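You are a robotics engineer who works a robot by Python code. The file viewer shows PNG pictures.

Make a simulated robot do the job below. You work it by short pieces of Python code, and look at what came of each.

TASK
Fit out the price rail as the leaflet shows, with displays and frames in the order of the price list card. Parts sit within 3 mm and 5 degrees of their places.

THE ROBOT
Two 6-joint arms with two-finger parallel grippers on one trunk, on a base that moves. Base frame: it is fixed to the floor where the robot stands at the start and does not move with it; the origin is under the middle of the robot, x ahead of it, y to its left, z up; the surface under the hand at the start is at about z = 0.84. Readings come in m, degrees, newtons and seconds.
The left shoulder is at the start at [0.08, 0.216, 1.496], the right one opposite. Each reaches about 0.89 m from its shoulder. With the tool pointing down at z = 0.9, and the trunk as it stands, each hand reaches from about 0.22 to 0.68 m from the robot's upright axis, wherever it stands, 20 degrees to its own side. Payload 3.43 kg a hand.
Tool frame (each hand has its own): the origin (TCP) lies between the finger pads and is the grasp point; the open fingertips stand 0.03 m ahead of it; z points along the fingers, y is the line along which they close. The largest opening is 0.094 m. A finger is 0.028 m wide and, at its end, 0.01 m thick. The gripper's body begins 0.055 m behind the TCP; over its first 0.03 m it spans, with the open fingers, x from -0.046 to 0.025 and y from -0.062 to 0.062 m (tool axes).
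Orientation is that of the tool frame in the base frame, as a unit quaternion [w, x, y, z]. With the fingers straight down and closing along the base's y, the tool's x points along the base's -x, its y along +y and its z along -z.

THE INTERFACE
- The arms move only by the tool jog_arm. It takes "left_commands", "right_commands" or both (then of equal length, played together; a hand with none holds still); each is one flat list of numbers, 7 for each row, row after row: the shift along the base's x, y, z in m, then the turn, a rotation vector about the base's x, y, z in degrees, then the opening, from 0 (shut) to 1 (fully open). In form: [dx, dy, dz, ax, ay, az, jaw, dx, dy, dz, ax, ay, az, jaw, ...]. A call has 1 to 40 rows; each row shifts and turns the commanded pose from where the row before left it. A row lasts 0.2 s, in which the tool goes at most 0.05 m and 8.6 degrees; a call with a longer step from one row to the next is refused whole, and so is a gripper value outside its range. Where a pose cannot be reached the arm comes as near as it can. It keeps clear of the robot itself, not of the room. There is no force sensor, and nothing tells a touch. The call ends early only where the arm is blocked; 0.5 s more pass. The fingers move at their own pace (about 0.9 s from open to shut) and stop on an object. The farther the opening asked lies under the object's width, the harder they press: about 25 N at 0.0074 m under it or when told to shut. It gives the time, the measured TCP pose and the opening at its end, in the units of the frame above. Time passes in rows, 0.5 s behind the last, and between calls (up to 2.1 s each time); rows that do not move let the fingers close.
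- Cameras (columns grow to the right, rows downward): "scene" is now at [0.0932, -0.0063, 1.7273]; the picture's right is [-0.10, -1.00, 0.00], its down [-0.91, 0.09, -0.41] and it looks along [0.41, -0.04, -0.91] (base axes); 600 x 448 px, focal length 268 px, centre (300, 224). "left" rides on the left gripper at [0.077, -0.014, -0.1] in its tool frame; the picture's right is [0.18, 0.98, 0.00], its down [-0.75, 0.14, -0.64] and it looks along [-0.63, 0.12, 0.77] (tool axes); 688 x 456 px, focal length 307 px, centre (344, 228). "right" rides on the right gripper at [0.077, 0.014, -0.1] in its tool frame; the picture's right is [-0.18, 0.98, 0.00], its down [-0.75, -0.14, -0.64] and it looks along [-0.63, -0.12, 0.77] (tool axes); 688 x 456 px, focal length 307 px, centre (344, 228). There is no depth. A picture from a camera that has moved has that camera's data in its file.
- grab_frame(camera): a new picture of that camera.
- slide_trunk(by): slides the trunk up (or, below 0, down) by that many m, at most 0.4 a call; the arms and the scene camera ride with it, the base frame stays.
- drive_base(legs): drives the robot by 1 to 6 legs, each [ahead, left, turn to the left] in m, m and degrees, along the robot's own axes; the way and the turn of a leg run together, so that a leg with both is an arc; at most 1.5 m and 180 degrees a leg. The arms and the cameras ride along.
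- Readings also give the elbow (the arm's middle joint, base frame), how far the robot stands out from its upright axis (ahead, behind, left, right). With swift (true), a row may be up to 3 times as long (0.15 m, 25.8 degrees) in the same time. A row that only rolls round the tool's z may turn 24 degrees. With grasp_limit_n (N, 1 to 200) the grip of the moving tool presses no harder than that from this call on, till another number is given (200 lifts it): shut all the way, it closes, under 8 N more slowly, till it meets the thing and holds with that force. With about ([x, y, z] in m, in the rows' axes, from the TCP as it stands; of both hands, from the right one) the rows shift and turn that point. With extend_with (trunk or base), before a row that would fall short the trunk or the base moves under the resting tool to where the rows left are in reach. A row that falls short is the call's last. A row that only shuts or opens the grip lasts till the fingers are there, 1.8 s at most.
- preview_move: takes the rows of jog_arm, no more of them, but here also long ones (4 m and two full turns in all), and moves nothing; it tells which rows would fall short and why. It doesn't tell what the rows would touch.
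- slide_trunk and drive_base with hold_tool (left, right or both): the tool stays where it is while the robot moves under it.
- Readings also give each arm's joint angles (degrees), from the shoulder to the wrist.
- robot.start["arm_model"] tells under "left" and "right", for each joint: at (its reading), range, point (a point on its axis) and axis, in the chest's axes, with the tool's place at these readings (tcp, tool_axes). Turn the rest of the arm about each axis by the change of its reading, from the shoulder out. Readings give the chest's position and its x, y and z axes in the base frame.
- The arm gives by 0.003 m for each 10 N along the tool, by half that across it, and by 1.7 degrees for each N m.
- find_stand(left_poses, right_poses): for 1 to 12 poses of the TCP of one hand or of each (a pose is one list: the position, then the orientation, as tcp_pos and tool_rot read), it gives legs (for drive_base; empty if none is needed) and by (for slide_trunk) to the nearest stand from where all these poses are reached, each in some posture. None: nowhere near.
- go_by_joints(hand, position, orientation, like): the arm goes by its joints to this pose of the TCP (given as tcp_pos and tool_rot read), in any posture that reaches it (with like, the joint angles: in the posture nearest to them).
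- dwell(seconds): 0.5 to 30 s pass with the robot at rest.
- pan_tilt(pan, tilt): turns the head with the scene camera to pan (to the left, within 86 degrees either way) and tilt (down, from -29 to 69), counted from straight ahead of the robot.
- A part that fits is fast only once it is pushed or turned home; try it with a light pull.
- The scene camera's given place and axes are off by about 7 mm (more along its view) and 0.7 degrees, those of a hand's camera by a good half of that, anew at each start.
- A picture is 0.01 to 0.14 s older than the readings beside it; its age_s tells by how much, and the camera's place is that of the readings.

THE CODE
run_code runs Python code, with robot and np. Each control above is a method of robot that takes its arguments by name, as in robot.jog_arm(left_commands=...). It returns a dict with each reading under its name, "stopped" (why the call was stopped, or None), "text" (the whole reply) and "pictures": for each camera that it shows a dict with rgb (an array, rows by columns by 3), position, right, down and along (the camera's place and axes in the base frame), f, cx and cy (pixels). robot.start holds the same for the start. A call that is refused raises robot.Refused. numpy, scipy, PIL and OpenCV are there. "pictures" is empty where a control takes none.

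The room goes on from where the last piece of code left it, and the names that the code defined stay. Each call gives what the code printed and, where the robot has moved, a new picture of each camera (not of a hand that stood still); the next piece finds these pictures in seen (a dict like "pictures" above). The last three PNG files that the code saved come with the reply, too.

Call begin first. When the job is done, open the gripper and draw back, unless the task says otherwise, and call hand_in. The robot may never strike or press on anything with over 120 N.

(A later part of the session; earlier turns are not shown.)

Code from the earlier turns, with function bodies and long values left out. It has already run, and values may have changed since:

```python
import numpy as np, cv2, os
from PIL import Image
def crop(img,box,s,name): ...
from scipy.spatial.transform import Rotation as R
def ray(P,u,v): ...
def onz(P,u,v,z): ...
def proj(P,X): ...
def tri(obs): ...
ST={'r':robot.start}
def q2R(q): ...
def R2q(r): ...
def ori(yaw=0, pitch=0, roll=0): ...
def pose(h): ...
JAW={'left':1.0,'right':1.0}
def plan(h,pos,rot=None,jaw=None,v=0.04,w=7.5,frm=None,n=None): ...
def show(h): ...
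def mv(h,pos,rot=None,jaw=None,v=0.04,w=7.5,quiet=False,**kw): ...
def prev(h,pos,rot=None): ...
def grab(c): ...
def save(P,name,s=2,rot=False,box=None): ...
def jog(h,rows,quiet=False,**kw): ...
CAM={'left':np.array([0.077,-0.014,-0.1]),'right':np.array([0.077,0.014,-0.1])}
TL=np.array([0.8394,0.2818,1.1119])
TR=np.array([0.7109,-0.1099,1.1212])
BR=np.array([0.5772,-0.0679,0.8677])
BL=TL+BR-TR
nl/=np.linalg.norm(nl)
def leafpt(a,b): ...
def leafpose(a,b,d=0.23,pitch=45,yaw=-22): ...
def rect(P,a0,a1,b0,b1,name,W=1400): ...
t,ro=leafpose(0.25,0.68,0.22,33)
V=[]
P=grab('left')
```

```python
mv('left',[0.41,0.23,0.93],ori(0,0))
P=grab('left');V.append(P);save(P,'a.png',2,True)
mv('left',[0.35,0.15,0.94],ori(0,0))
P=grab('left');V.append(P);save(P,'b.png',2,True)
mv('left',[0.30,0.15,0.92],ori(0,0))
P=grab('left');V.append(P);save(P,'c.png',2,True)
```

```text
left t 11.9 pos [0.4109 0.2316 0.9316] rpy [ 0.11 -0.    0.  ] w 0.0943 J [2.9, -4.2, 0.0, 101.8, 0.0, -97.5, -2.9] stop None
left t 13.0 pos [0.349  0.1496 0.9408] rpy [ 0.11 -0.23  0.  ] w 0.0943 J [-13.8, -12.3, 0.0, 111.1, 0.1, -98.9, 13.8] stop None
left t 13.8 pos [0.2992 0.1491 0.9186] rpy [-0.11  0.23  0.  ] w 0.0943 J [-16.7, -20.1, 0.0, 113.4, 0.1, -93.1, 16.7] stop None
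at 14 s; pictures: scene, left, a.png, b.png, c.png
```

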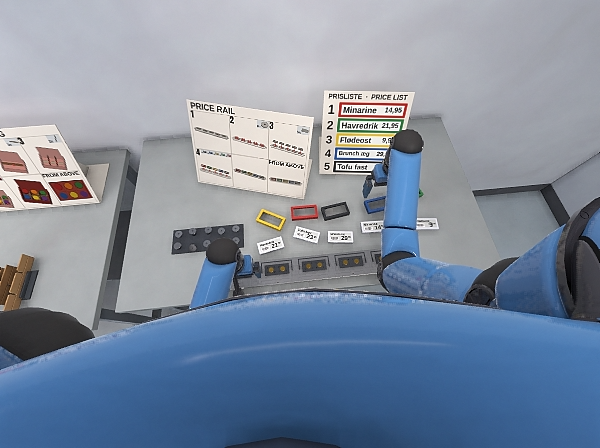

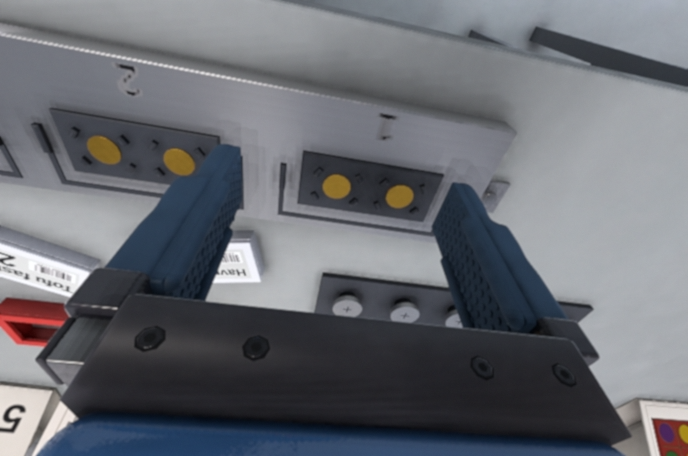

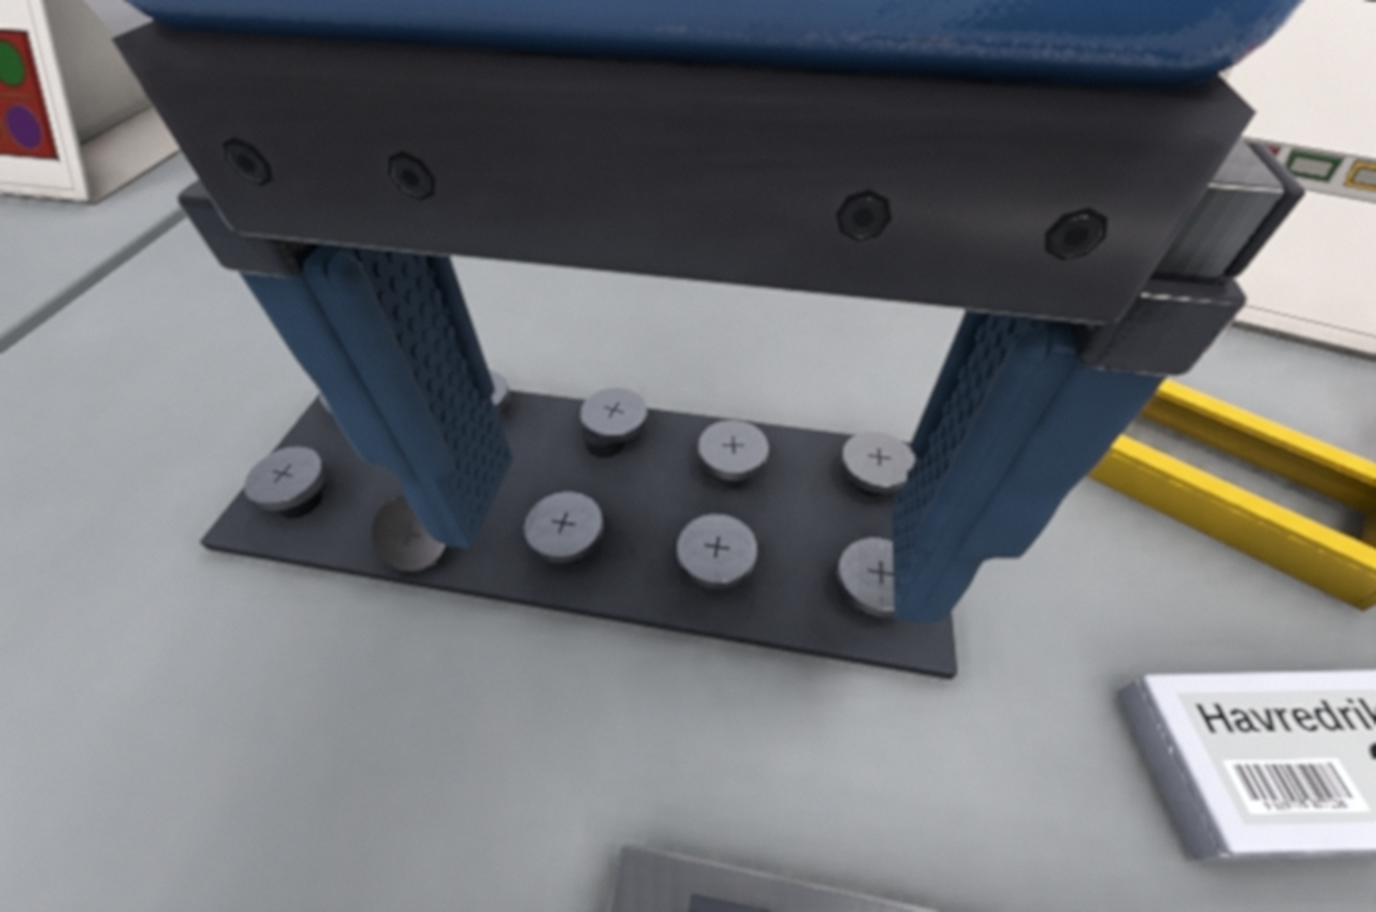

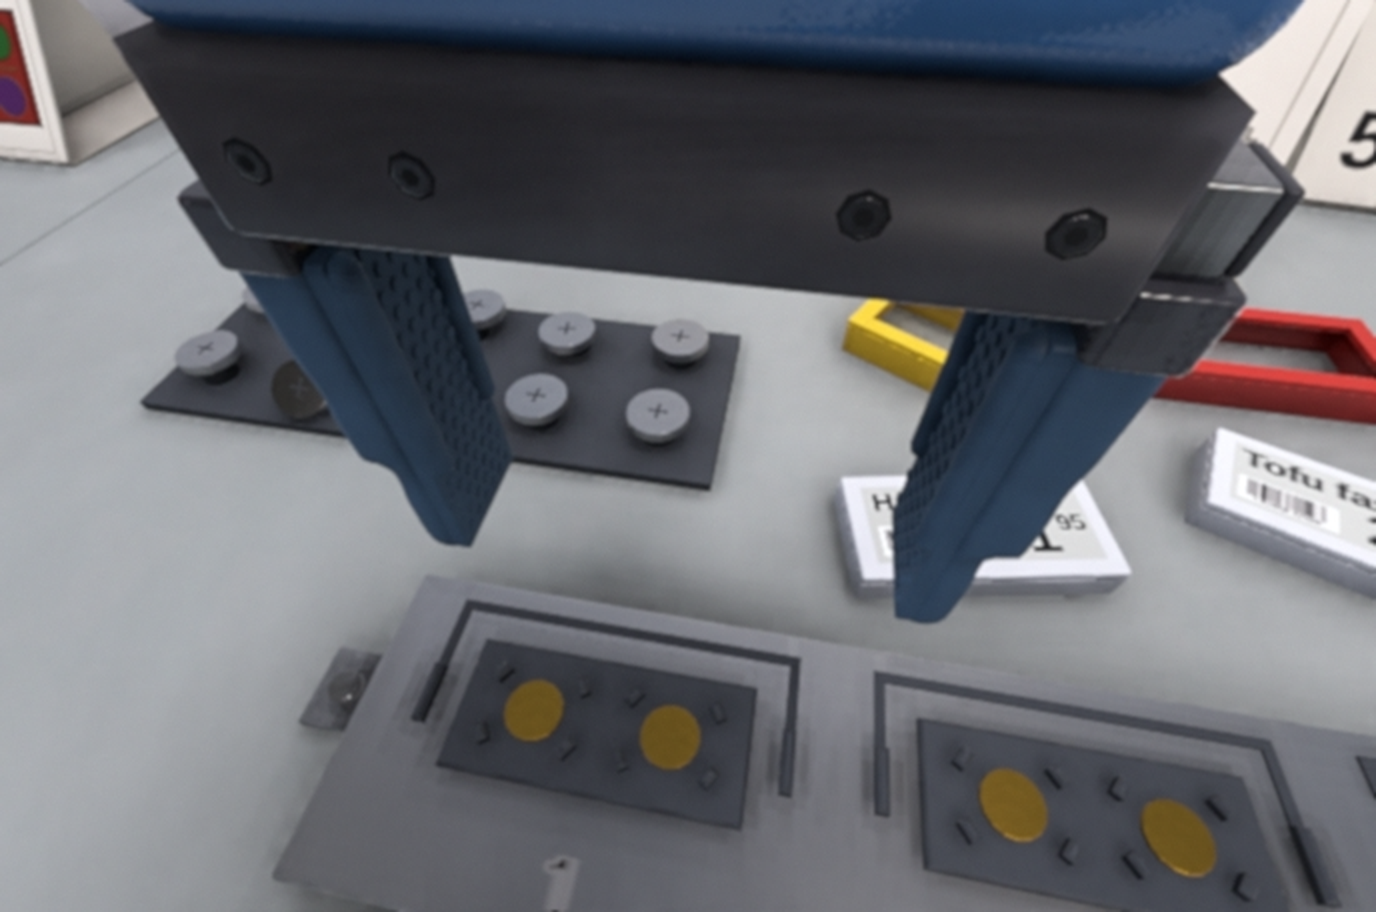

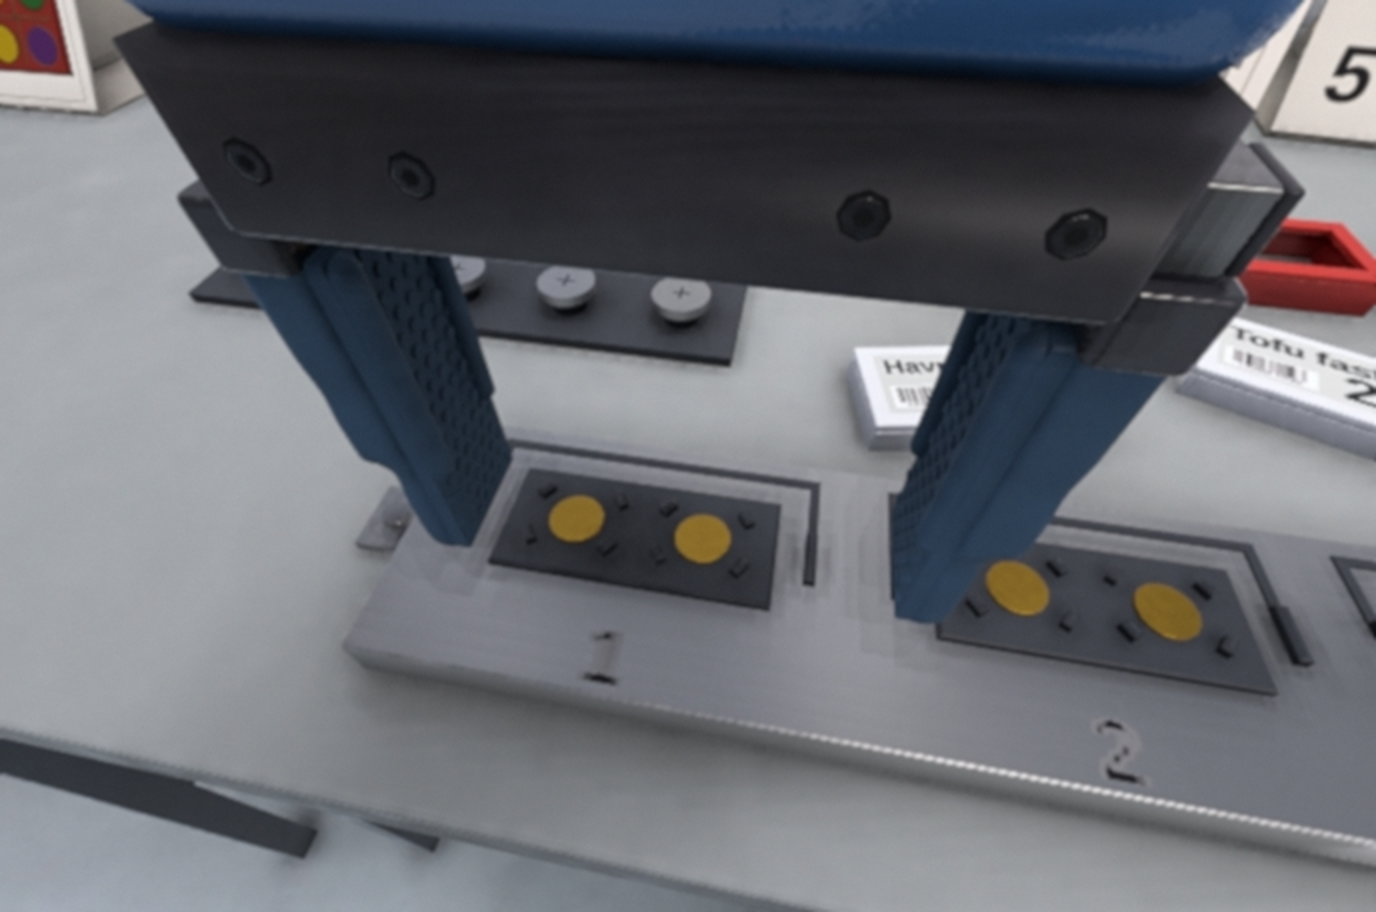

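```python
def snap(h):
    r=robot.grab_frame(camera=h); P=dict(r['pictures'][h]); 
    rr=r if h+'_tcp_pos' in r else ST['r']
    P['tcp']=np.array(rr[h+'_tcp_pos']);P['q']=list(rr[h+'_tool_rot']);P['h']=h;P['w']=rr[h+'_width'];P['J']=rr[h+'_joint angles']
    return P
r=robot.grab_frame(camera='left'); print(r['text']); print(r.keys())
# rough heights
def un(u,v): return (688-u/2,456-v/2)
print(tri([(V[2],*un(533,710)),(V[3],*un(577,518))]))
print(tri([(V[2],*un(670,737)),(V[3],*un(702,538))]))
print(tri([(V[0],*un(853,806)),(V[1],*un(881,572)),(V[2],*un(657,411)),(V[3],*un(681,293))]))
print(tri([(V[0],*un(213,672)),(V[1],*un(282,473)),(V[2],*un(205,348))]))
print(tri([(V[0],*un(126,746)),(V[1],*un(202,543)),(V[2],*un(142,403))]))
for y in (-0.1,-0.2,-0.33):
    for yaw in (0,-90):
        print(y,yaw);prev('left',[0.33,y,0.92],ori(yaw,0))
```

```text
taken
dict_keys(['stopped', 'text', 'taken', 'pictures'])
(array([0.3175, 0.1859, 0.8665]), [array([-0.3, -0.1]), array([0.3, 0.1])])
(array([0.3176, 0.1478, 0.8664]), [array([0.1, 0. ]), array([-0.1, -0. ])])
(array([0.435 , 0.1767, 0.8667]), [array([ 0. , -0.3]), array([ 1.3, -0.7]), array([-0.6,  0.3]), array([-0.3,  0.4])])
(array([0.4363, 0.3767, 0.8664]), [array([-0. ,  0.4]), array([ 0.9, -1.2]), array([-0.7,  0.7])])
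(array([0.4137, 0.4011, 0.8504]), [array([-0.4,  0.4]), array([ 1.1, -1. ]), array([-0.6,  0.5])])
-0.1 0
every row is in reach
-0.1 -90
every row is in reach
-0.2 0
left hand would fall short: row 9 (row 9: the arm would meet the robot's body; short by 0.031 m and 0.0 degrees; no clear posture reaches the last pose from here; it does with the base -0.071 m ahead and -0.071 to the left; it does with the tool turned by [-15.0, 0.0, 0.0] degrees about the base axes; with extend_with the robot looks for a place from which the rows are in reach)
-0.2 -90
left hand would fall short: row 12, 13 (row 12: the arm would meet the robot's body; short by 0.006 m and 1.0 degrees; no clear posture reaches the last pose from here; it does with the base -0.071 m ahead and -0.071 to the left; it does with the tool turned by [-15.0, 0.0, 0.0] degrees about the base axes; with extend_with the robot looks for a place from which the rows are in reach)
-0.33 0
left hand would fall short: row 9, 10, 11, 12, 13 (row 9: the arm would meet the robot's body; short by 0.028 m and 0.0 degrees; no clear posture reaches the last pose from here; it does with the base 0.0 m ahead and -0.2 to the left; with extend_with the robot looks for a place from which the rows are in reach)
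-0.33 -90
left hand would fall short: row 9, 10, 11, 12, 13 (row 9: the arm would meet the robot's body; short by 0.028 m and 5.0 degrees; no clear posture reaches the last pose from here; it does with the base 0.0 m ahead and -0.2 to the left; with extend_with the robot looks for a place from which the rows are in reach)
at 14 s; pictures: scene
```

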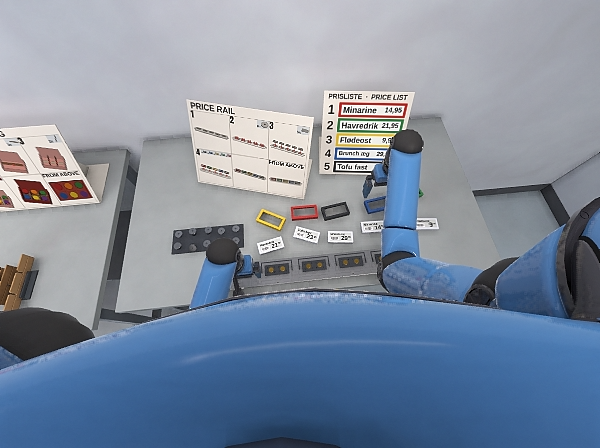

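```python
import time
def snap(h):
    P=dict(robot.grab_frame(camera=h)['pictures'][h]); rr=ST['r']
    P['tcp']=np.array(rr[h+'_tcp_pos']);P['q']=list(rr[h+'_tool_rot']);P['h']=h;P['w']=rr[h+'_width'];P['J']=rr[h+'_joint angles']
    return P
def okmove(h,pos,rot):
    rows=plan(h,pos,rot)
    r=robot.preview_move(**{h+'_commands':[float(x) for row in rows for x in row]})
    return 'every row is in reach' in r['text']
CL=[]
views=[((0.34,0.11,0.95),0,0,0),((0.34,0.11,0.98),0,0,0),((0.37,0.11,0.97),0,18,0),((0.31,0.11,0.94),0,-15,0),((0.34,0.15,0.95),0,0,20),((0.34,0.07,0.95),0,0,-20),
 ((0.33,0.12,0.95),40,0,0),((0.32,0.13,0.95),85,0,0),((0.32,0.17,0.92),85,0,0),((0.33,0.11,0.95),-40,0,0),((0.32,0.09,0.95),-90,0,0),((0.32,0.15,0.92),-90,0,0),((0.32,0.10,0.96),-130,0,0),((0.32,0.1,0.96),-60,10,0)]
t0=time.time()
for pos,yaw,pi,ro in views:
    if not okmove('left',pos,ori(yaw,pi,ro)): print('skip',pos,yaw,pi,ro); continue
    mv('left',pos,ori(yaw,pi,ro)); ST['r']=robot.dwell(seconds=0.5)
    CL.append(snap('left'))
print(time.time()-t0)
def sheet(Ps,name,n=4,s=0.5):
    ims=[cv2.resize(np.asarray(P['rgb']).astype(np.uint8),None,fx=s,fy=s,interpolation=cv2.INTER_AREA) for P in Ps]
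    while len(ims)%n: ims.append(np.zeros_like(ims[0]))
    Image.fromarray(np.vstack([np.hstack(ims[i:i+n]) for i in range(0,len(ims),n)])).save(name)
sheet(CL,'a.png')
```

```text
left t 14.8 pos [0.3406 0.1101 0.9513] rpy [-0.11  0.11  0.  ] w 0.0943 J [-22.1, -11.9, 0.0, 112.6, 0.1, -100.5, 22.1] stop None
left t 16.0 pos [0.3384 0.1086 0.9792] rpy [ 0.   -0.46  0.  ] w 0.0943 J [-22.1, -11.3, 0.0, 117.3, 0.2, -106.3, 22.2] stop None
left t 17.5 pos [0.3699 0.1104 0.9703] rpy [-0.08 18.19 -0.22] w 0.0943 J [-24.9, -16.8, 0.0, 118.4, -7.5, -85.1, 24.1] stop None
left t 19.3 pos [0.3103 0.1114 0.9409] rpy [  0.25 -15.06   0.15] w 0.0943 J [-20.5, -8.4, 0.0, 106.3, 5.4, -112.0, 21.9] stop None
left t 21.1 pos [0.3412 0.1478 0.9513] rpy [19.81  0.13  0.09] w 0.0943 J [-27.7, -9.8, 0.0, 108.4, -18.3, -107.2, 23.8] stop None
left t 23.1 pos [0.3396 0.0708 0.9508] rpy [-20.15  -0.13   0.09] w 0.0943 J [-16.0, -13.7, 0.0, 111.5, 19.3, -92.0, 17.7] stop None
left t 25.2 pos [0.3285 0.1199 0.947 ] rpy [-0.29  0.14 40.35] w 0.0943 J [-20.9, -14.2, 0.0, 114.0, 0.0, -99.6, 61.1] stop None
left t 27.4 pos [0.3219 0.1316 0.9501] rpy [ 0.15 -0.17 84.89] w 0.0943 J [-19.1, -15.8, 0.0, 115.8, 0.3, -100.1, 104.1] stop None
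left t 28.8 pos [0.3184 0.1703 0.9204] rpy [-0.16  0.01 85.3 ] w 0.0943 J [-10.9, -17.9, 0.0, 112.1, 0.0, -94.1, 96.2] stop None
left t 33.0 pos [0.3303 0.1096 0.9483] rpy [  0.28  -0.23 -40.13] w 0.0943 J [-23.0, -13.1, 0.0, 113.3, -0.4, -100.3, -17.3] stop None
left t 35.3 pos [0.3207 0.0914 0.9502] rpy [ -0.08   0.24 -89.84] w 0.0943 J [-27.3, -13.5, 0.0, 113.8, 0.2, -100.2, -62.6] stop None
left t 36.6 pos [0.3196 0.1507 0.9178] rpy [ -0.16   0.32 -89.84] w 0.0943 J [-15.2, -17.2, 0.0, 111.2, 0.3, -94.0, -74.7] stop None
left t 38.7 pos [0.32   0.0985 0.9614] rpy [   0.2    -0.16 -130.1 ] w 0.0943 J [-26.1, -14.1, 0.0, 116.5, -0.1, -102.2, -104.0] stop None
left t 41.5 pos [0.3191 0.0998 0.9603] rpy [ -0.01  10.08 -60.03] w 0.0943 J [-20.7, -18.7, 0.0, 119.3, 6.5, -92.8, -38.6] stop None
24.44463872909546
at 42 s; pictures: scene, left, a.png
```

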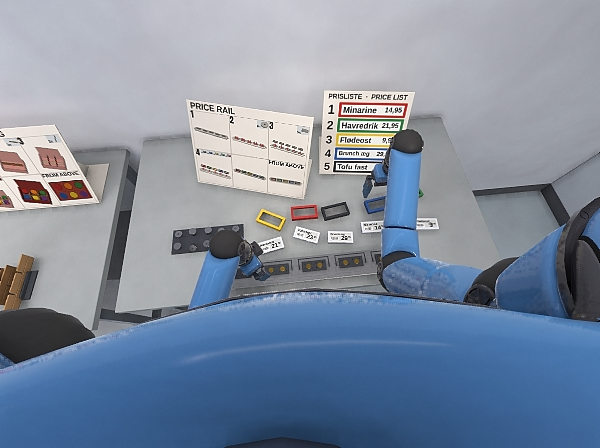

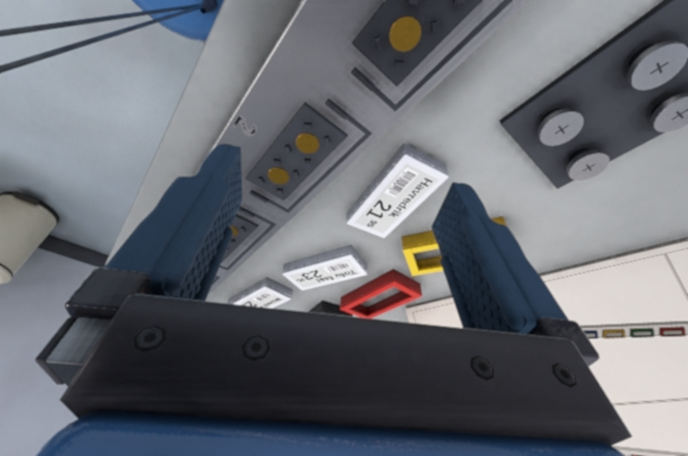

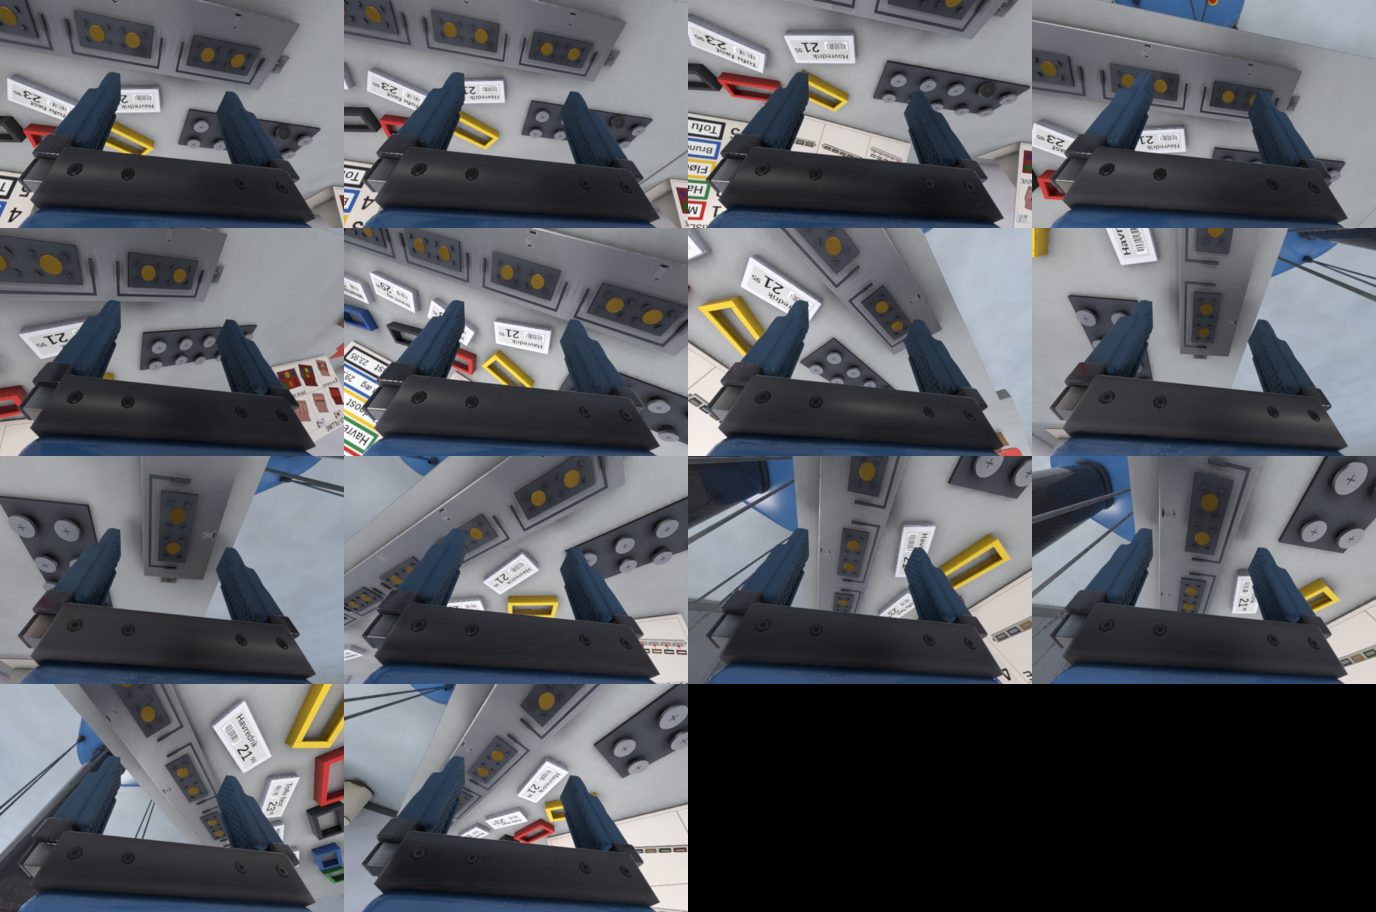

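```python
from scipy.optimize import least_squares
from scipy import ndimage as ndi
def camR(P):
    M=np.array([P['right'],P['down'],P['along']]).T
    U,_,Vt=np.linalg.svd(M); return U@Vt
def gold(P,minA=60):
    im=np.asarray(P['rgb']).astype(float); r,g,b=im[...,0],im[...,1],im[...,2]
    sc=(r+g)/2-b
    m=(sc>30)&(r>g*1.15)&(r<g*1.7)
    lab,n=ndi.label(m); out=[]
    for i in range(1,n+1):
        mm=lab==i
        if mm.sum()<minA: continue
        ys,xs=np.nonzero(mm)
        if xs.min()<2 or ys.min()<2 or xs.max()>im.shape[1]-3 or ys.max()>im.shape[0]-3: continue
        big=ndi.binary_dilation(mm,iterations=3); ring=ndi.binary_dilation(big,iterations=2)&~big
        hi=np.median(sc[ndi.binary_erosion(mm,iterations=2)]) if ndi.binary_erosion(mm,iterations=2).any() else sc[mm].max(); lo=np.median(sc[ring])
        w=np.clip((sc-lo)/(hi-lo),0,1); w=np.clip((w-0.2)/0.6,0,1)*big
        Y,X=np.nonzero(w>0); ww=w[Y,X]; A=ww.sum(); cx=(X*ww).sum()/A; cy=(Y*ww).sum()/A
        out.append((cx+0.5,cy+0.5,A,X+0.5,Y+0.5,ww))
    return out
def goldpts(P,z=0.8665):
    res=[]
    for cx,cy,A,X,Y,w in gold(P):
        o=np.array(P['position']);M=camR(P)
        d=np.stack([(X-P['cx'])/P['f'],(Y-P['cy'])/P['f'],np.ones_like(X)],1)@M.T
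        s=(z-o[2])/d[:,2]; pts=o+d*s[:,None]
        ar=w*(s**2/np.abs(d[:,2]))/P['f']**2
        c=(pts*ar[:,None]).sum(0)/ar.sum(); C=np.cov(pts[:,:2].T,aweights=ar); ev=2*np.sqrt(np.linalg.eigvalsh(C))
        res.append((c,np.sqrt(ar.sum()/np.pi),ev,proj(P,c)))
    return res
for i,P in enumerate(CL+V[2:]):
    for c,rad,ev,uv in goldpts(P): print(i,c,round(rad*1000,2),ev*1000,np.round(uv,1))
for P in CL:
    Rt=q2R(P['q']).as_matrix(); print(Rt.T@(P['position']-P['tcp']),(Rt.T@camR(P))[:,2],(Rt.T@camR(P))[:,0])
```

```text
0 [0.3183 0.0215 0.8665] 7.98 [7.8997 8.14  ] [194.2  67.1]
0 [0.3183 0.0598 0.8665] 8.02 [7.9784 8.1311] [265.7  81.1]
0 [0.318  0.1469 0.8665] 8.02 [7.9594 8.1628] [415.4 110. ]
0 [0.318  0.1849 0.8665] 7.99 [7.9462 8.1321] [475.6 121.7]
0 [0.4949 0.0599 0.8665] 33.19 [41.7553 47.5954] [261.3 283.8]
1 [ 0.32   -0.0665  0.8665] 8.07 [7.9688 8.2482] [59.  29.8]
1 [0.3197 0.0213 0.8665] 7.98 [7.9102 8.1341] [212.6  60.1]
1 [0.3197 0.0596 0.8665] 8.0 [7.9744 8.1223] [274.6  72.4]
1 [0.3194 0.147  0.8665] 8.02 [7.9995 8.152 ] [406.   98.4]
1 [0.3193 0.1851 0.8665] 8.03 [7.9324 8.2486] [459.3 108.9]
1 [0.5015 0.0607 0.8665] 33.16 [42.5081 51.2827] [267.7 266.1]
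2 [0.4782 0.07   0.8665] 24.2 [13.7305 47.2366] [285.4 180.4]
2 [0.5183 0.061  0.8665] 22.76 [20.4299 36.5432] [275.8 205.4]
3 [ 0.3204 -0.0669  0.8665] 8.1 [7.9677 8.3146] [ 34.3 138. ]
3 [0.3195 0.0198 0.8665] 7.24 [6.3635 8.4946] [191.5 161.4]
3 [0.3199 0.0593 0.8665] 8.08 [8.0394 8.2252] [257.5 172.6]
3 [0.3197 0.1466 0.8665] 8.05 [8.0171 8.2003] [392.2 193.7]
3 [0.3187 0.1796 0.8665] 4.26 [2.8995 7.0297] [440.1 199.8]
4 [0.3181 0.0578 0.8665] 8.03 [7.9623 8.1428] [102.8  74.4]
4 [0.3181 0.1452 0.8665] 8.05 [7.9909 8.1915] [296.8  90.2]
4 [0.3181 0.1832 0.8665] 8.04 [7.9652 8.2162] [359.5  95.4]
4 [0.6807 1.0177 0.8665] 19.05 [  6.0705 103.0835] [646.3 279.4]
4 [0.6775 0.8843 0.8665] 19.52 [ 6.8053 87.9491] [613.6 287.6]
4 [0.6593 0.7337 0.8665] 21.22 [ 8.9288 56.0272] [574.9 294. ]
4 [0.4892 0.0932 0.8665] 8.68 [ 7.5327 10.7421] [217.8 297.1]
4 [1.4812 2.1209 0.8665] 147.24 [ 41.415  574.5189] [640.  345.3]
4 [1.578  1.9283 0.8665] 96.12 [ 41.6973 325.5662] [605.1 363. ]
5 [ 0.3187 -0.1002  0.8665] 8.06 [7.8786 8.3987] [151.2  35.2]
5 [ 0.3186 -0.062   0.8665] 8.0 [7.8813 8.2407] [200.9  50.6]
5 [0.3183 0.0253 0.8665] 7.98 [7.8921 8.168 ] [326.3  89.2]
5 [0.3181 0.0633 0.8665] 8.0 [7.9254 8.1545] [386.8 107.7]
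5 [0.3177 0.1501 0.8665] 7.99 [7.9147 8.1258] [541.2 155.1]
5 [0.3175 0.1879 0.8665] 7.99 [7.915  8.1267] [616.6 178.2]
5 [0.4746 0.0636 0.8665] 25.35 [13.4381 54.5734] [339.5 282.2]
5 [0.5076 0.0377 0.8665] 20.72 [12.8095 36.682 ] [309.2 293.7]
6 [0.3172 0.0604 0.8665] 7.92 [7.8547 8.0462] [290.5  36.6]
6 [0.4719 0.0391 0.8665] 23.23 [23.9684 41.142 ] [107.5 176.8]
6 [0.3172 0.1476 0.8665] 8.02 [7.9546 8.1981] [387.8 158.5]
6 [0.5102 0.0444 0.8665] 19.18 [ 9.4418 44.524 ] [ 91.  210.3]
6 [0.3171 0.1856 0.8665] 8.03 [7.9268 8.2949] [418.2 196.4]
6 [0.2779 0.7954 0.8665] 25.74 [ 8.1868 87.5584] [630.6 424.5]
6 [0.3069 0.9271 0.8665] 24.78 [15.1554 43.444 ] [624.8 447.4]
7 [0.3165 0.149  0.8665] 7.92 [7.9046 8.0578] [348.8 162.7]
7 [0.3163 0.1873 0.8665] 7.93 [7.8756 8.1662] [343.6 209.2]
8 [0.3167 0.1482 0.8665] 7.85 [7.7894 7.9721] [355.  120.2]
8 [0.3168 0.1865 0.8665] 7.98 [7.9413 8.1294] [346.8 184.8]
9 [0.318  0.1842 0.8665] 7.97 [7.9221 8.0907] [455.4  46. ]
9 [0.3181 0.1462 0.8665] 8.01 [7.9705 8.1281] [388.6  84.7]
9 [0.3182 0.0589 0.8665] 7.99 [7.9126 8.1794] [265.1 156. ]
9 [ 0.3142 -0.0686  0.8665] 4.69 [3.2252 7.575 ] [130.7 227.2]
9 [ 0.3185 -0.1063  0.8665] 8.08 [7.806  8.6528] [105.2 248.5]
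9 [ 0.3189 -0.1953  0.8665] 8.22 [8.0473 8.8199] [ 43.9 284.2]
9 [0.4923 0.0613 0.8665] 34.66 [38.1228 54.8924] [382.3 299.3]
9 [ 0.3191 -0.2345  0.8665] 8.21 [7.9283 8.9847] [ 20.6 297.8]
10 [0.3165 0.1455 0.8665] 7.93 [7.9041 8.0147] [358.3  31.8]
10 [0.4979 0.061  0.8665] 34.15 [43.1807 48.4029] [571.2 214.9]
10 [0.3163 0.0583 0.8665] 7.92 [7.8915 8.0815] [330.8 179.1]
10 [0.3163 0.0199 0.8665] 7.89 [7.8535 8.1238] [323. 222.]
10 [ 0.3163 -0.0679  0.8665] 8.0 [7.9457 8.4275] [309.9 293.2]
11 [0.3175 0.1827 0.8665] 7.91 [7.9214 7.947 ] [355.2  93.6]
11 [0.3173 0.1446 0.8665] 7.99 [7.9932 8.0681] [340.5 165. ]
11 [0.4909 0.0938 0.8665] 17.87 [17.7713 19.9374] [565.  267.2]
11 [0.3173 0.0573 0.8665] 8.0 [7.8505 8.3534] [319.1 270.5]
11 [0.5234 0.0668 0.8665] 14.29 [16.7065 19.7168] [580.1 295.4]
11 [0.3174 0.0189 0.8665] 7.99 [7.9106 8.376 ] [312.9 302.1]
11 [ 0.7571 -0.111   0.8665] 13.06 [14.2838 34.5099] [651.8 404.8]
12 [0.316  0.1453 0.8665] 7.97 [7.9017 8.1043] [296.1  60.8]
12 [0.316  0.0579 0.8665] 7.98 [7.9995 8.125 ] [365.4 177.2]
12 [0.3161 0.0195 0.8665] 7.94 [8.0071 8.0775] [387.3 213.7]
12 [ 0.3161 -0.0682  0.8665] 8.03 [8.0954 8.3265] [425.1 277.2]
12 [ 0.3162 -0.1065  0.8665] 8.04 [7.9946 8.5561] [438.  298.8]
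13 [0.318  0.1469 0.8665] 7.98 [7.9318 8.0866] [405.1  34.6]
13 [0.3181 0.0599 0.8665] 7.94 [7.9052 8.1119] [307.4 143.5]
13 [0.3182 0.0217 0.8665] 7.92 [7.9045 8.1288] [278.5 176. ]
13 [0.4606 0.0386 0.8665] 16.39 [15.4046 19.1161] [418.3 243.8]
13 [0.4967 0.0206 0.8665] 15.1 [14.6756 17.1428] [427.1 265.9]
13 [0.8163 0.0901 0.8665] 10.61 [13.2193 19.1831] [612.6 332.4]
14 [0.318  0.0213 0.8665] 8.1 [8.0234 8.2287] [98.9 37.6]
14 [0.3179 0.0599 0.8665] 8.04 [7.9754 8.1611] [181.5  53.9]
14 [0.3177 0.1477 0.8665] 7.98 [7.9562 8.0746] [352.8  87.8]
14 [0.3176 0.1858 0.8665] 8.0 [7.9323 8.1419] [420.9 101. ]
14 [0.4929 0.0867 0.8665] 20.04 [16.2754 29.3183] [243.4 284.1]
14 [0.5173 0.0644 0.8665] 9.22 [ 7.7963 13.2619] [219.1 298.3]
15 [0.3181 0.0213 0.8665] 8.16 [8.0142 8.3919] [104.5 150.5]
15 [0.3179 0.0598 0.8665] 8.13 [8.0284 8.3181] [179.3 162.2]
15 [0.3175 0.1476 0.8665] 8.16 [8.14   8.2894] [336.6 186.9]
15 [0.3174 0.1857 0.8665] 8.2 [8.1437 8.3648] [399.6 196.8]
[ 0.0772 -0.0159 -0.1001] [-0.6296  0.1185  0.7678] [ 0.1845  0.9828 -0.0004]
[ 0.0759 -0.015  -0.1009] [-0.633   0.1185  0.7651] [0.1855 0.9826 0.0013]
[ 0.0768 -0.0155 -0.0998] [-0.6315  0.1208  0.7659] [ 0.186   0.9826 -0.0017]
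[ 0.0764 -0.0168 -0.0999] [-0.6311  0.1168  0.7668] [0.1824 0.9832 0.0004]
[ 0.0776 -0.015  -0.0988] [-0.6322  0.1181  0.7658] [ 0.183   0.9831 -0.0006]
[ 0.0767 -0.0139 -0.0981] [-0.6318  0.1195  0.7659] [ 0.1852  0.9827 -0.0006]
[ 0.0769 -0.016  -0.1006] [-0.631   0.1177  0.7668] [0.1859 0.9826 0.0021]
[ 0.0781 -0.0143 -0.1008] [-0.6299  0.1192  0.7675] [ 0.1843  0.9829 -0.0013]
[ 0.078  -0.0164 -0.1002] [-0.6312  0.1196  0.7664] [ 0.184   0.9829 -0.0018]
[ 0.0767 -0.0144 -0.0992] [-0.6303  0.1193  0.7671] [ 0.1835  0.983  -0.0021]
[ 0.0761 -0.0154 -0.0994] [-0.6297  0.1164  0.7681] [ 0.1808  0.9835 -0.0008]
[ 0.0742 -0.0152 -0.1   ] [-0.6299  0.1176  0.7677] [ 0.182   0.9833 -0.0012]
[ 0.0769 -0.0142 -0.1011] [-0.6323  0.1195  0.7655] [ 0.1847  0.9828 -0.0008]
[ 0.0762 -0.0128 -0.0988] [-0.632   0.1183  0.7659] [0.1848 0.9828 0.0007]
at 42 s; pictures: none, as the robot has not moved
```

```python
def nominal(h):
    s=1 if h=='left' else -1
    Ps=[P for P in ALLP[h]]
    Rs=R.from_matrix([q2R(P['q']).as_matrix().T@camR(P) for P in Ps]).mean()
    ts=np.mean([q2R(P['q']).inv().apply(P['position']-P['tcp']) for P in Ps],0)
    return Rs,ts
ALLP={'left':CL}
NOM={'left':nominal('left')}
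print(NOM['left'][0].as_matrix(),NOM['left'][1])
G0=np.array([[0.3175,y,0.8665] for y in [0.1855,0.1475,0.0595,0.0215,-0.0665,-0.1045,-0.1925,-0.2305,-0.3185,-0.3565]])
def getobs(Ps):
    obs=[]
    for i,P in enumerate(Ps):
        for c,rad,ev,uv in goldpts(P):
            if abs(rad-0.008)<0.0003 and ev[0]>0.0077 and ev[1]<0.0086:
                k=np.argmin(np.linalg.norm(G0-c,axis=1))
                if np.linalg.norm(G0[k]-c)<0.012: obs.append((i,k,uv))
    return obs
def toolpose(P,src):
    Rn,tn=NOM[P['h']]
    Rc=R.from_matrix(camR(P))*Rn.inv(); pc=P['position']-Rc.apply(tn)
    Rt=q2R(P['q']); pt=P['tcp']
    if src=='cam': return pc,Rc
    if src=='tcp': return pt,Rt
    return (pc+pt)/2,R.concatenate([Rc,Rt]).mean()
def BA(Ps,obs,src,sp=0.0006,sr=0.1,free=True,dist=False):
    h=Ps[0]['h'];Rn,tn=NOM[h]
    T=[toolpose(P,src) for P in Ps]; n=len(Ps)
    I=np.array([o[0] for o in obs]);K=np.array([o[1] for o in obs]);UV=np.array([o[2] for o in obs])
    pT=np.array([t[0] for t in T]);rT=R.concatenate([t[1] for t in T])
    def f(x):
        Rm=Rn*R.from_rotvec(x[3:6]);tm=tn+x[:3]
        G=G0+x[8:38].reshape(10,3); D=x[38:].reshape(n,6) if free else np.zeros((n,6))
        Rt=R.from_rotvec(D[:,3:])*rT; pt=pT+D[:,:3]
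        c=(Rt*Rm)[I].inv().apply(G[K]-(pt+Rt.apply(tm))[I])
        xy=c[:,:2]/c[:,2:]; xy=xy*(1+x[7]*(xy**2).sum(1,keepdims=True))
        e=(xy*(307.3+x[6])+[344,228]-UV)/0.15
        return np.concatenate([e.ravel(),x[:3]/0.004,x[3:6]/0.007,[x[6]/(3 if dist else 0.001),x[7]/(0.05 if dist else 1e-6)],x[8:38]/0.02,(G[:,2]-G[:,2].mean())/0.0001,(D[:,:3]/sp).ravel(),(np.degrees(D[:,3:])/sr).ravel()])
    s=least_squares(f,np.zeros(38+(6*n if free else 0)),x_scale='jac')
    x=s.x; cov=np.linalg.pinv(s.jac.T@s.jac)
    print(src,'cost',round(2*s.cost,1),'nobs',2*len(obs),'px rms',np.sqrt(np.mean(s.fun[:2*len(obs)]**2))*0.15,'mount',tn+x[:3],np.degrees(x[3:6]),'sd',np.sqrt(np.diag(cov))[:3]*1000,'f,k',x[6:8])
    if free: D=x[38:].reshape(n,6); print('  pose dev',D[:,:3].std(0)*1000,np.degrees(D[:,3:]).std(0))
    return x
obsL=getobs(CL)
for src in ('cam','tcp','avg'):
    x=BA(CL,obsL,src,free=False)
    x=BA(CL,obsL,src)
print(G0+x[8:38].reshape(10,3))
x=BA(CL,obsL,'avg',dist=True)
```

```text
[[ 0.184  -0.7535 -0.6311]
 [ 0.9829  0.1408  0.1185]
 [-0.0005 -0.6421  0.7666]] [ 0.0767 -0.0151 -0.0998]
cam cost 2561.8 nobs 94 px rms 0.7770571172676175 mount [ 0.0762 -0.0158 -0.0928] [0.4364 0.2035 0.1244] sd [0.1043 0.0895 0.0846] f,k [-0.  0.]
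cam cost 34.3 nobs 94 px rms 0.043031589288370774 mount [ 0.077  -0.0161 -0.0935] [0.137  0.2667 0.0154] sd [0.5606 0.4279 1.0347] f,k [0. 0.]
  pose dev [0.4108 0.3577 0.3828] [0.029  0.0178 0.0523]
tcp cost 4221.0 nobs 94 px rms 1.003555547309302 mount [ 0.0795 -0.0169 -0.0925] [-0.1367  0.2039  0.5527] sd [0.1072 0.0922 0.0872] f,k [ 0. -0.]
tcp cost 61.0 nobs 94 px rms 0.04741553540020876 mount [ 0.0777 -0.0158 -0.0944] [0.1726 0.1069 0.3738] sd [0.5601 0.4299 1.035 ] f,k [0. 0.]
  pose dev [0.5838 0.5455 0.6676] [0.0446 0.0231 0.0372]
avg cost 1127.2 nobs 94 px rms 0.5165232025384047 mount [ 0.0778 -0.0163 -0.0927] [0.1406 0.2003 0.3404] sd [0.1057 0.0908 0.0858] f,k [-0.  0.]
avg cost 25.6 nobs 94 px rms 0.042234497676809014 mount [ 0.0773 -0.0159 -0.0939] [0.1547 0.1862 0.1948] sd [0.5604 0.4289 1.0349] f,k [0. 0.]
  pose dev [0.3104 0.2983 0.3568] [0.0299 0.0126 0.0245]
[[ 0.3167  0.1849  0.8616]
 [ 0.3167  0.147   0.8617]
 [ 0.3167  0.0603  0.8616]
 [ 0.3167  0.0224  0.8616]
 [ 0.3168 -0.0644  0.8616]
 [ 0.3167 -0.1024  0.8616]
 [ 0.3175 -0.1925  0.8616]
 [ 0.3175 -0.2305  0.8616]
 [ 0.3175 -0.3185  0.8616]
 [ 0.3175 -0.3565  0.8616]]
avg cost 24.1 nobs 94 px rms 0.03812249506238425 mount [ 0.0778 -0.0161 -0.0945] [0.1608 0.2006 0.2188] sd [0.7012 0.4719 1.1454] f,k [1.4074 0.0019]
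  pose dev [0.3118 0.2961 0.3542] [0.029  0.013  0.0235]
at 42 s; pictures: none, as the robot has not moved
```

```python
mv('left',[0.42,0.22,0.96],ori(0,0))
mv('left',[0.51,0.28,0.94],ori(0,0))
FL=[]
for j in (1,0.7,0.45,0.26,0.0):
    jog('left',[[0,0,0,0,0,0,j]],quiet=True); ST['r']=robot.dwell(seconds=0.6)
    FL.append(snap('left')); print(FL[-1]['w'])
jog('left',[[0,0,0,0,0,0,1]])
ims=[cv2.resize(np.asarray(P['rgb'])[120:330,150:530].astype(np.uint8),None,fx=2,fy=2,interpolation=cv2.INTER_CUBIC) for P in FL]
ims.append(np.zeros_like(ims[0]))
Image.fromarray(np.vstack([np.hstack(ims[i:i+2]) for i in (0,2,4)])).save('a.png')
```

```text
left t 44.3 pos [0.4211 0.2205 0.9609] rpy [0.11 0.34 0.11] w 0.0943 J [0.8, -2.4, 0.0, 105.2, -0.1, -102.5, -0.7] stop None
left t 45.5 pos [0.5097 0.2797 0.9395] rpy [ 0.23 -0.11 -0.11] w 0.0943 J [8.4, 12.4, 0.0, 83.4, -0.2, -96.0, -8.4] stop None
0.0943
0.066
0.0422
0.024
0.0
left t 54.0 pos [0.5081 0.2792 0.9392] rpy [ 0.23 -0.23 -0.11] w 0.0939 J [8.4, 12.5, 0.0, 83.3, -0.3, -96.1, -8.4] stop None
at 54 s; pictures: scene, left, a.png
```

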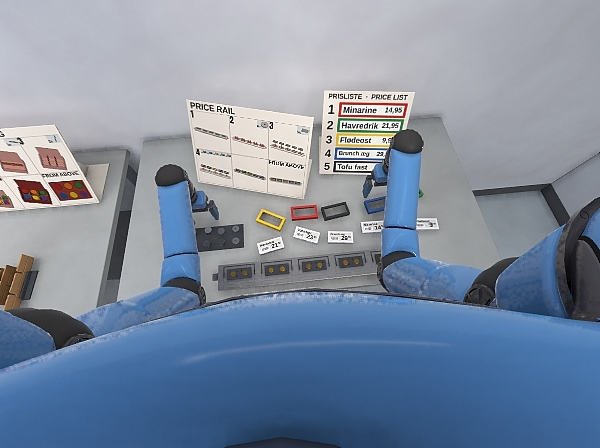

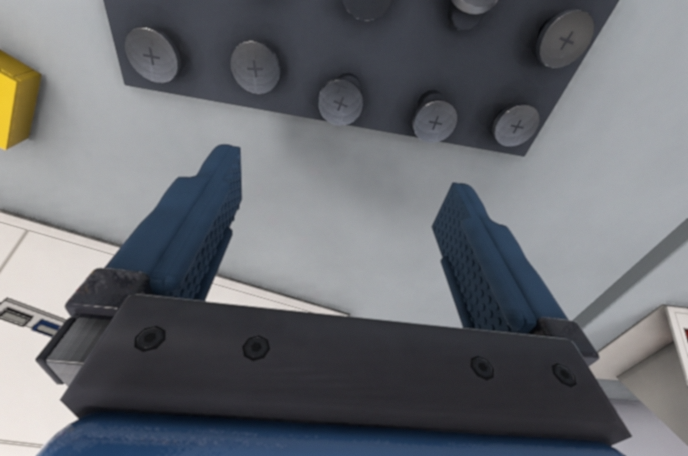

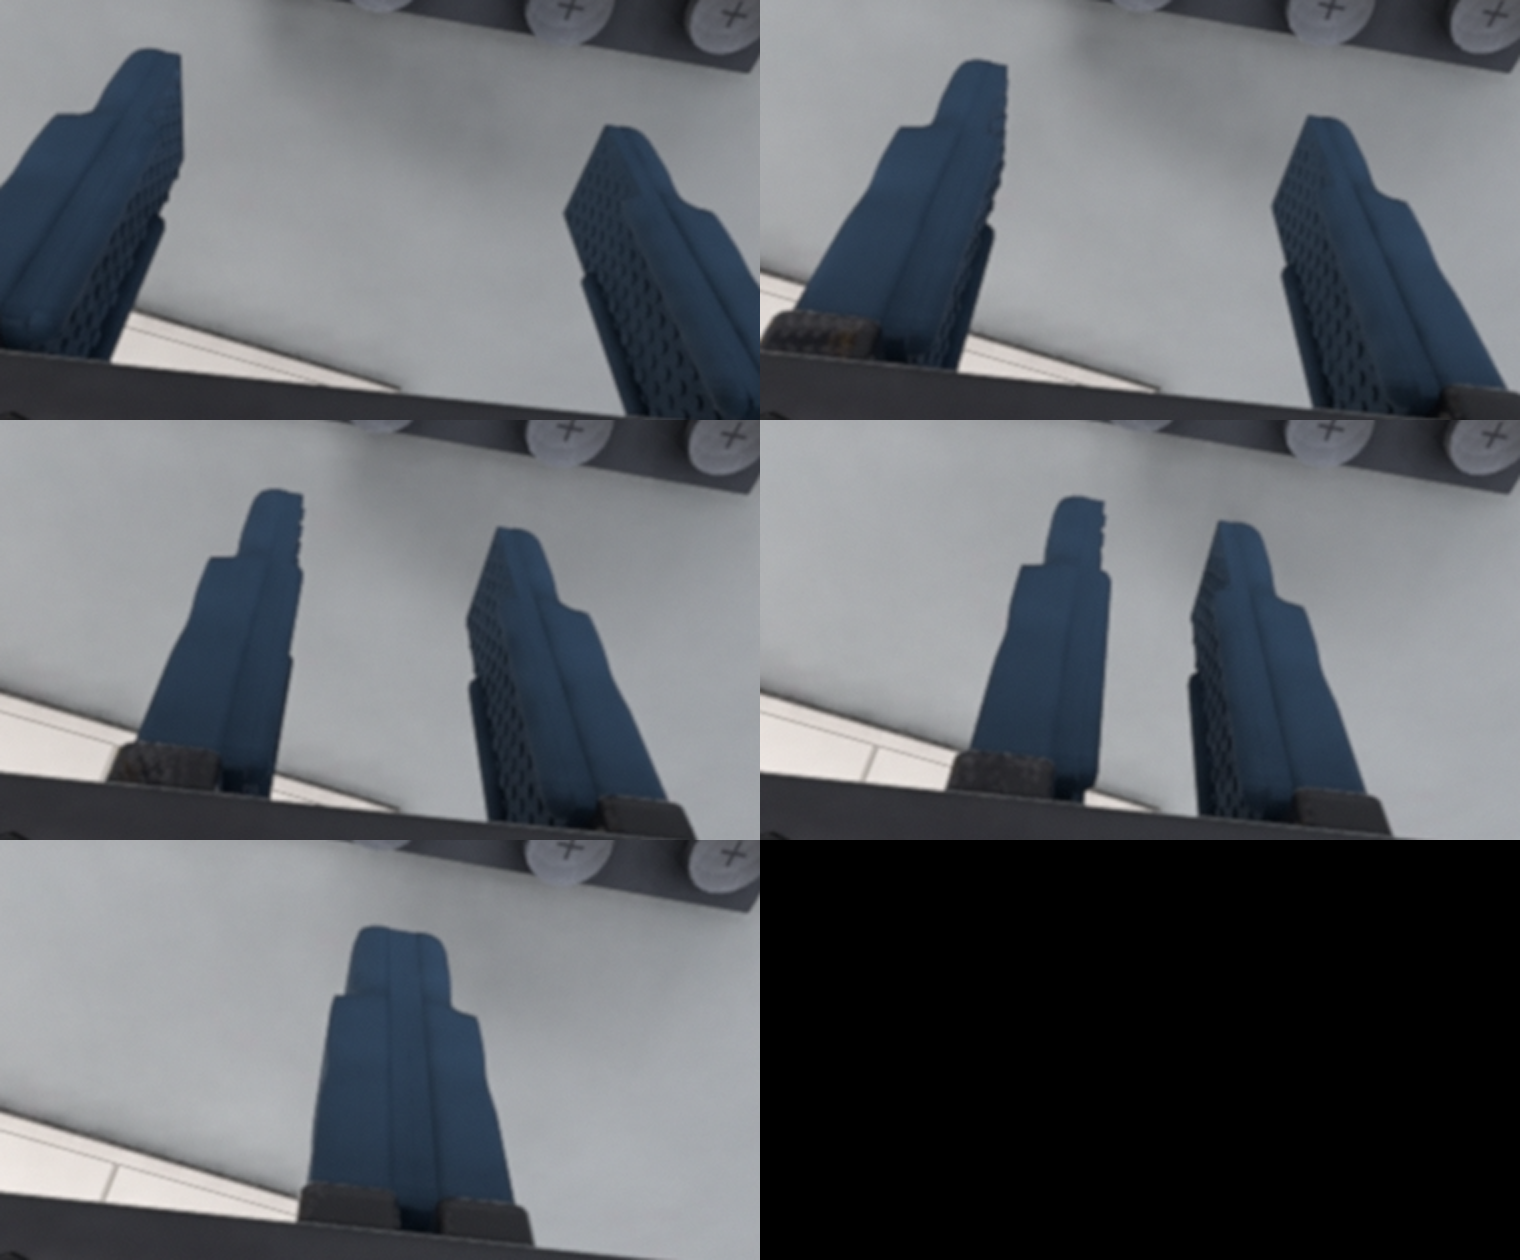

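```python
xL=BA(CL,obsL,'avg')
MOUNT={'left':(NOM['left'][0]*R.from_rotvec(xL[3:6]),NOM['left'][1]+xL[:3])}
def tproj(h,X):
    Rm,tm=MOUNT[h]; c=Rm.inv().apply(np.asarray(X)-tm); return c[...,:2]/c[...,2:]*307.3+[344,228]
def fitfinger(h,obs):
    def f(x): return np.concatenate([tproj(h,[x[0],x[1]+s*(w/2+x[3]),x[2]])-uv for w,s,uv in obs]+[[x[3]/0.001]])
    s=least_squares(f,[0,0,0.03,0]); print(s.x*1000,np.round(s.fun,1)); return s.x
fitfinger('left',[(0.0943,-1,(240.5,147)),(0.0943,1,(453.5,182.5)),(0.066,-1,(273.5,152.5)),(0.066,1,(424.5,177.5)),(0.0422,-1,(301.5,157)),(0.0422,1,(399,173.5)),(0.024,-1,(322.5,160.5)),(0.024,1,(379,170.5))])
fitfinger('left',[(0.0943,-1,(242,199)),(0.0943,1,(432.5,226)),(0.066,1,(406.5,223.5)),(0.0422,1,(384,220)),(0.024,1,(366,218.5))])
P=FL[0];save(P,'a.png',8,False,(170,130,270,270));save(P,'b.png',8,False,(410,165,530,290))
```

```text
avg cost 25.6 nobs 94 px rms 0.042234497676809014 mount [ 0.0773 -0.0159 -0.0939] [0.1547 0.1862 0.1948] sd [0.5604 0.4289 1.0349] f,k [0. 0.]
  pose dev [0.3104 0.2983 0.3568] [0.0299 0.0126 0.0245]
[13.6884 -0.137  27.6305  0.7305] [-0.6 -0.  -0.  -0.1  0.3  0.1 -0.3  0.   0.2  0.2 -0.  -0.1  0.1  0.2  0.3 -0.4  0.7]
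[-13.0051   0.1273  27.1911   0.6335] [ 0.1  0.3  0.3  1.1 -0.1 -0.2 -0.3 -0.1  0.  -1.1  0.6]
at 54 s; pictures: a.png, b.png
```

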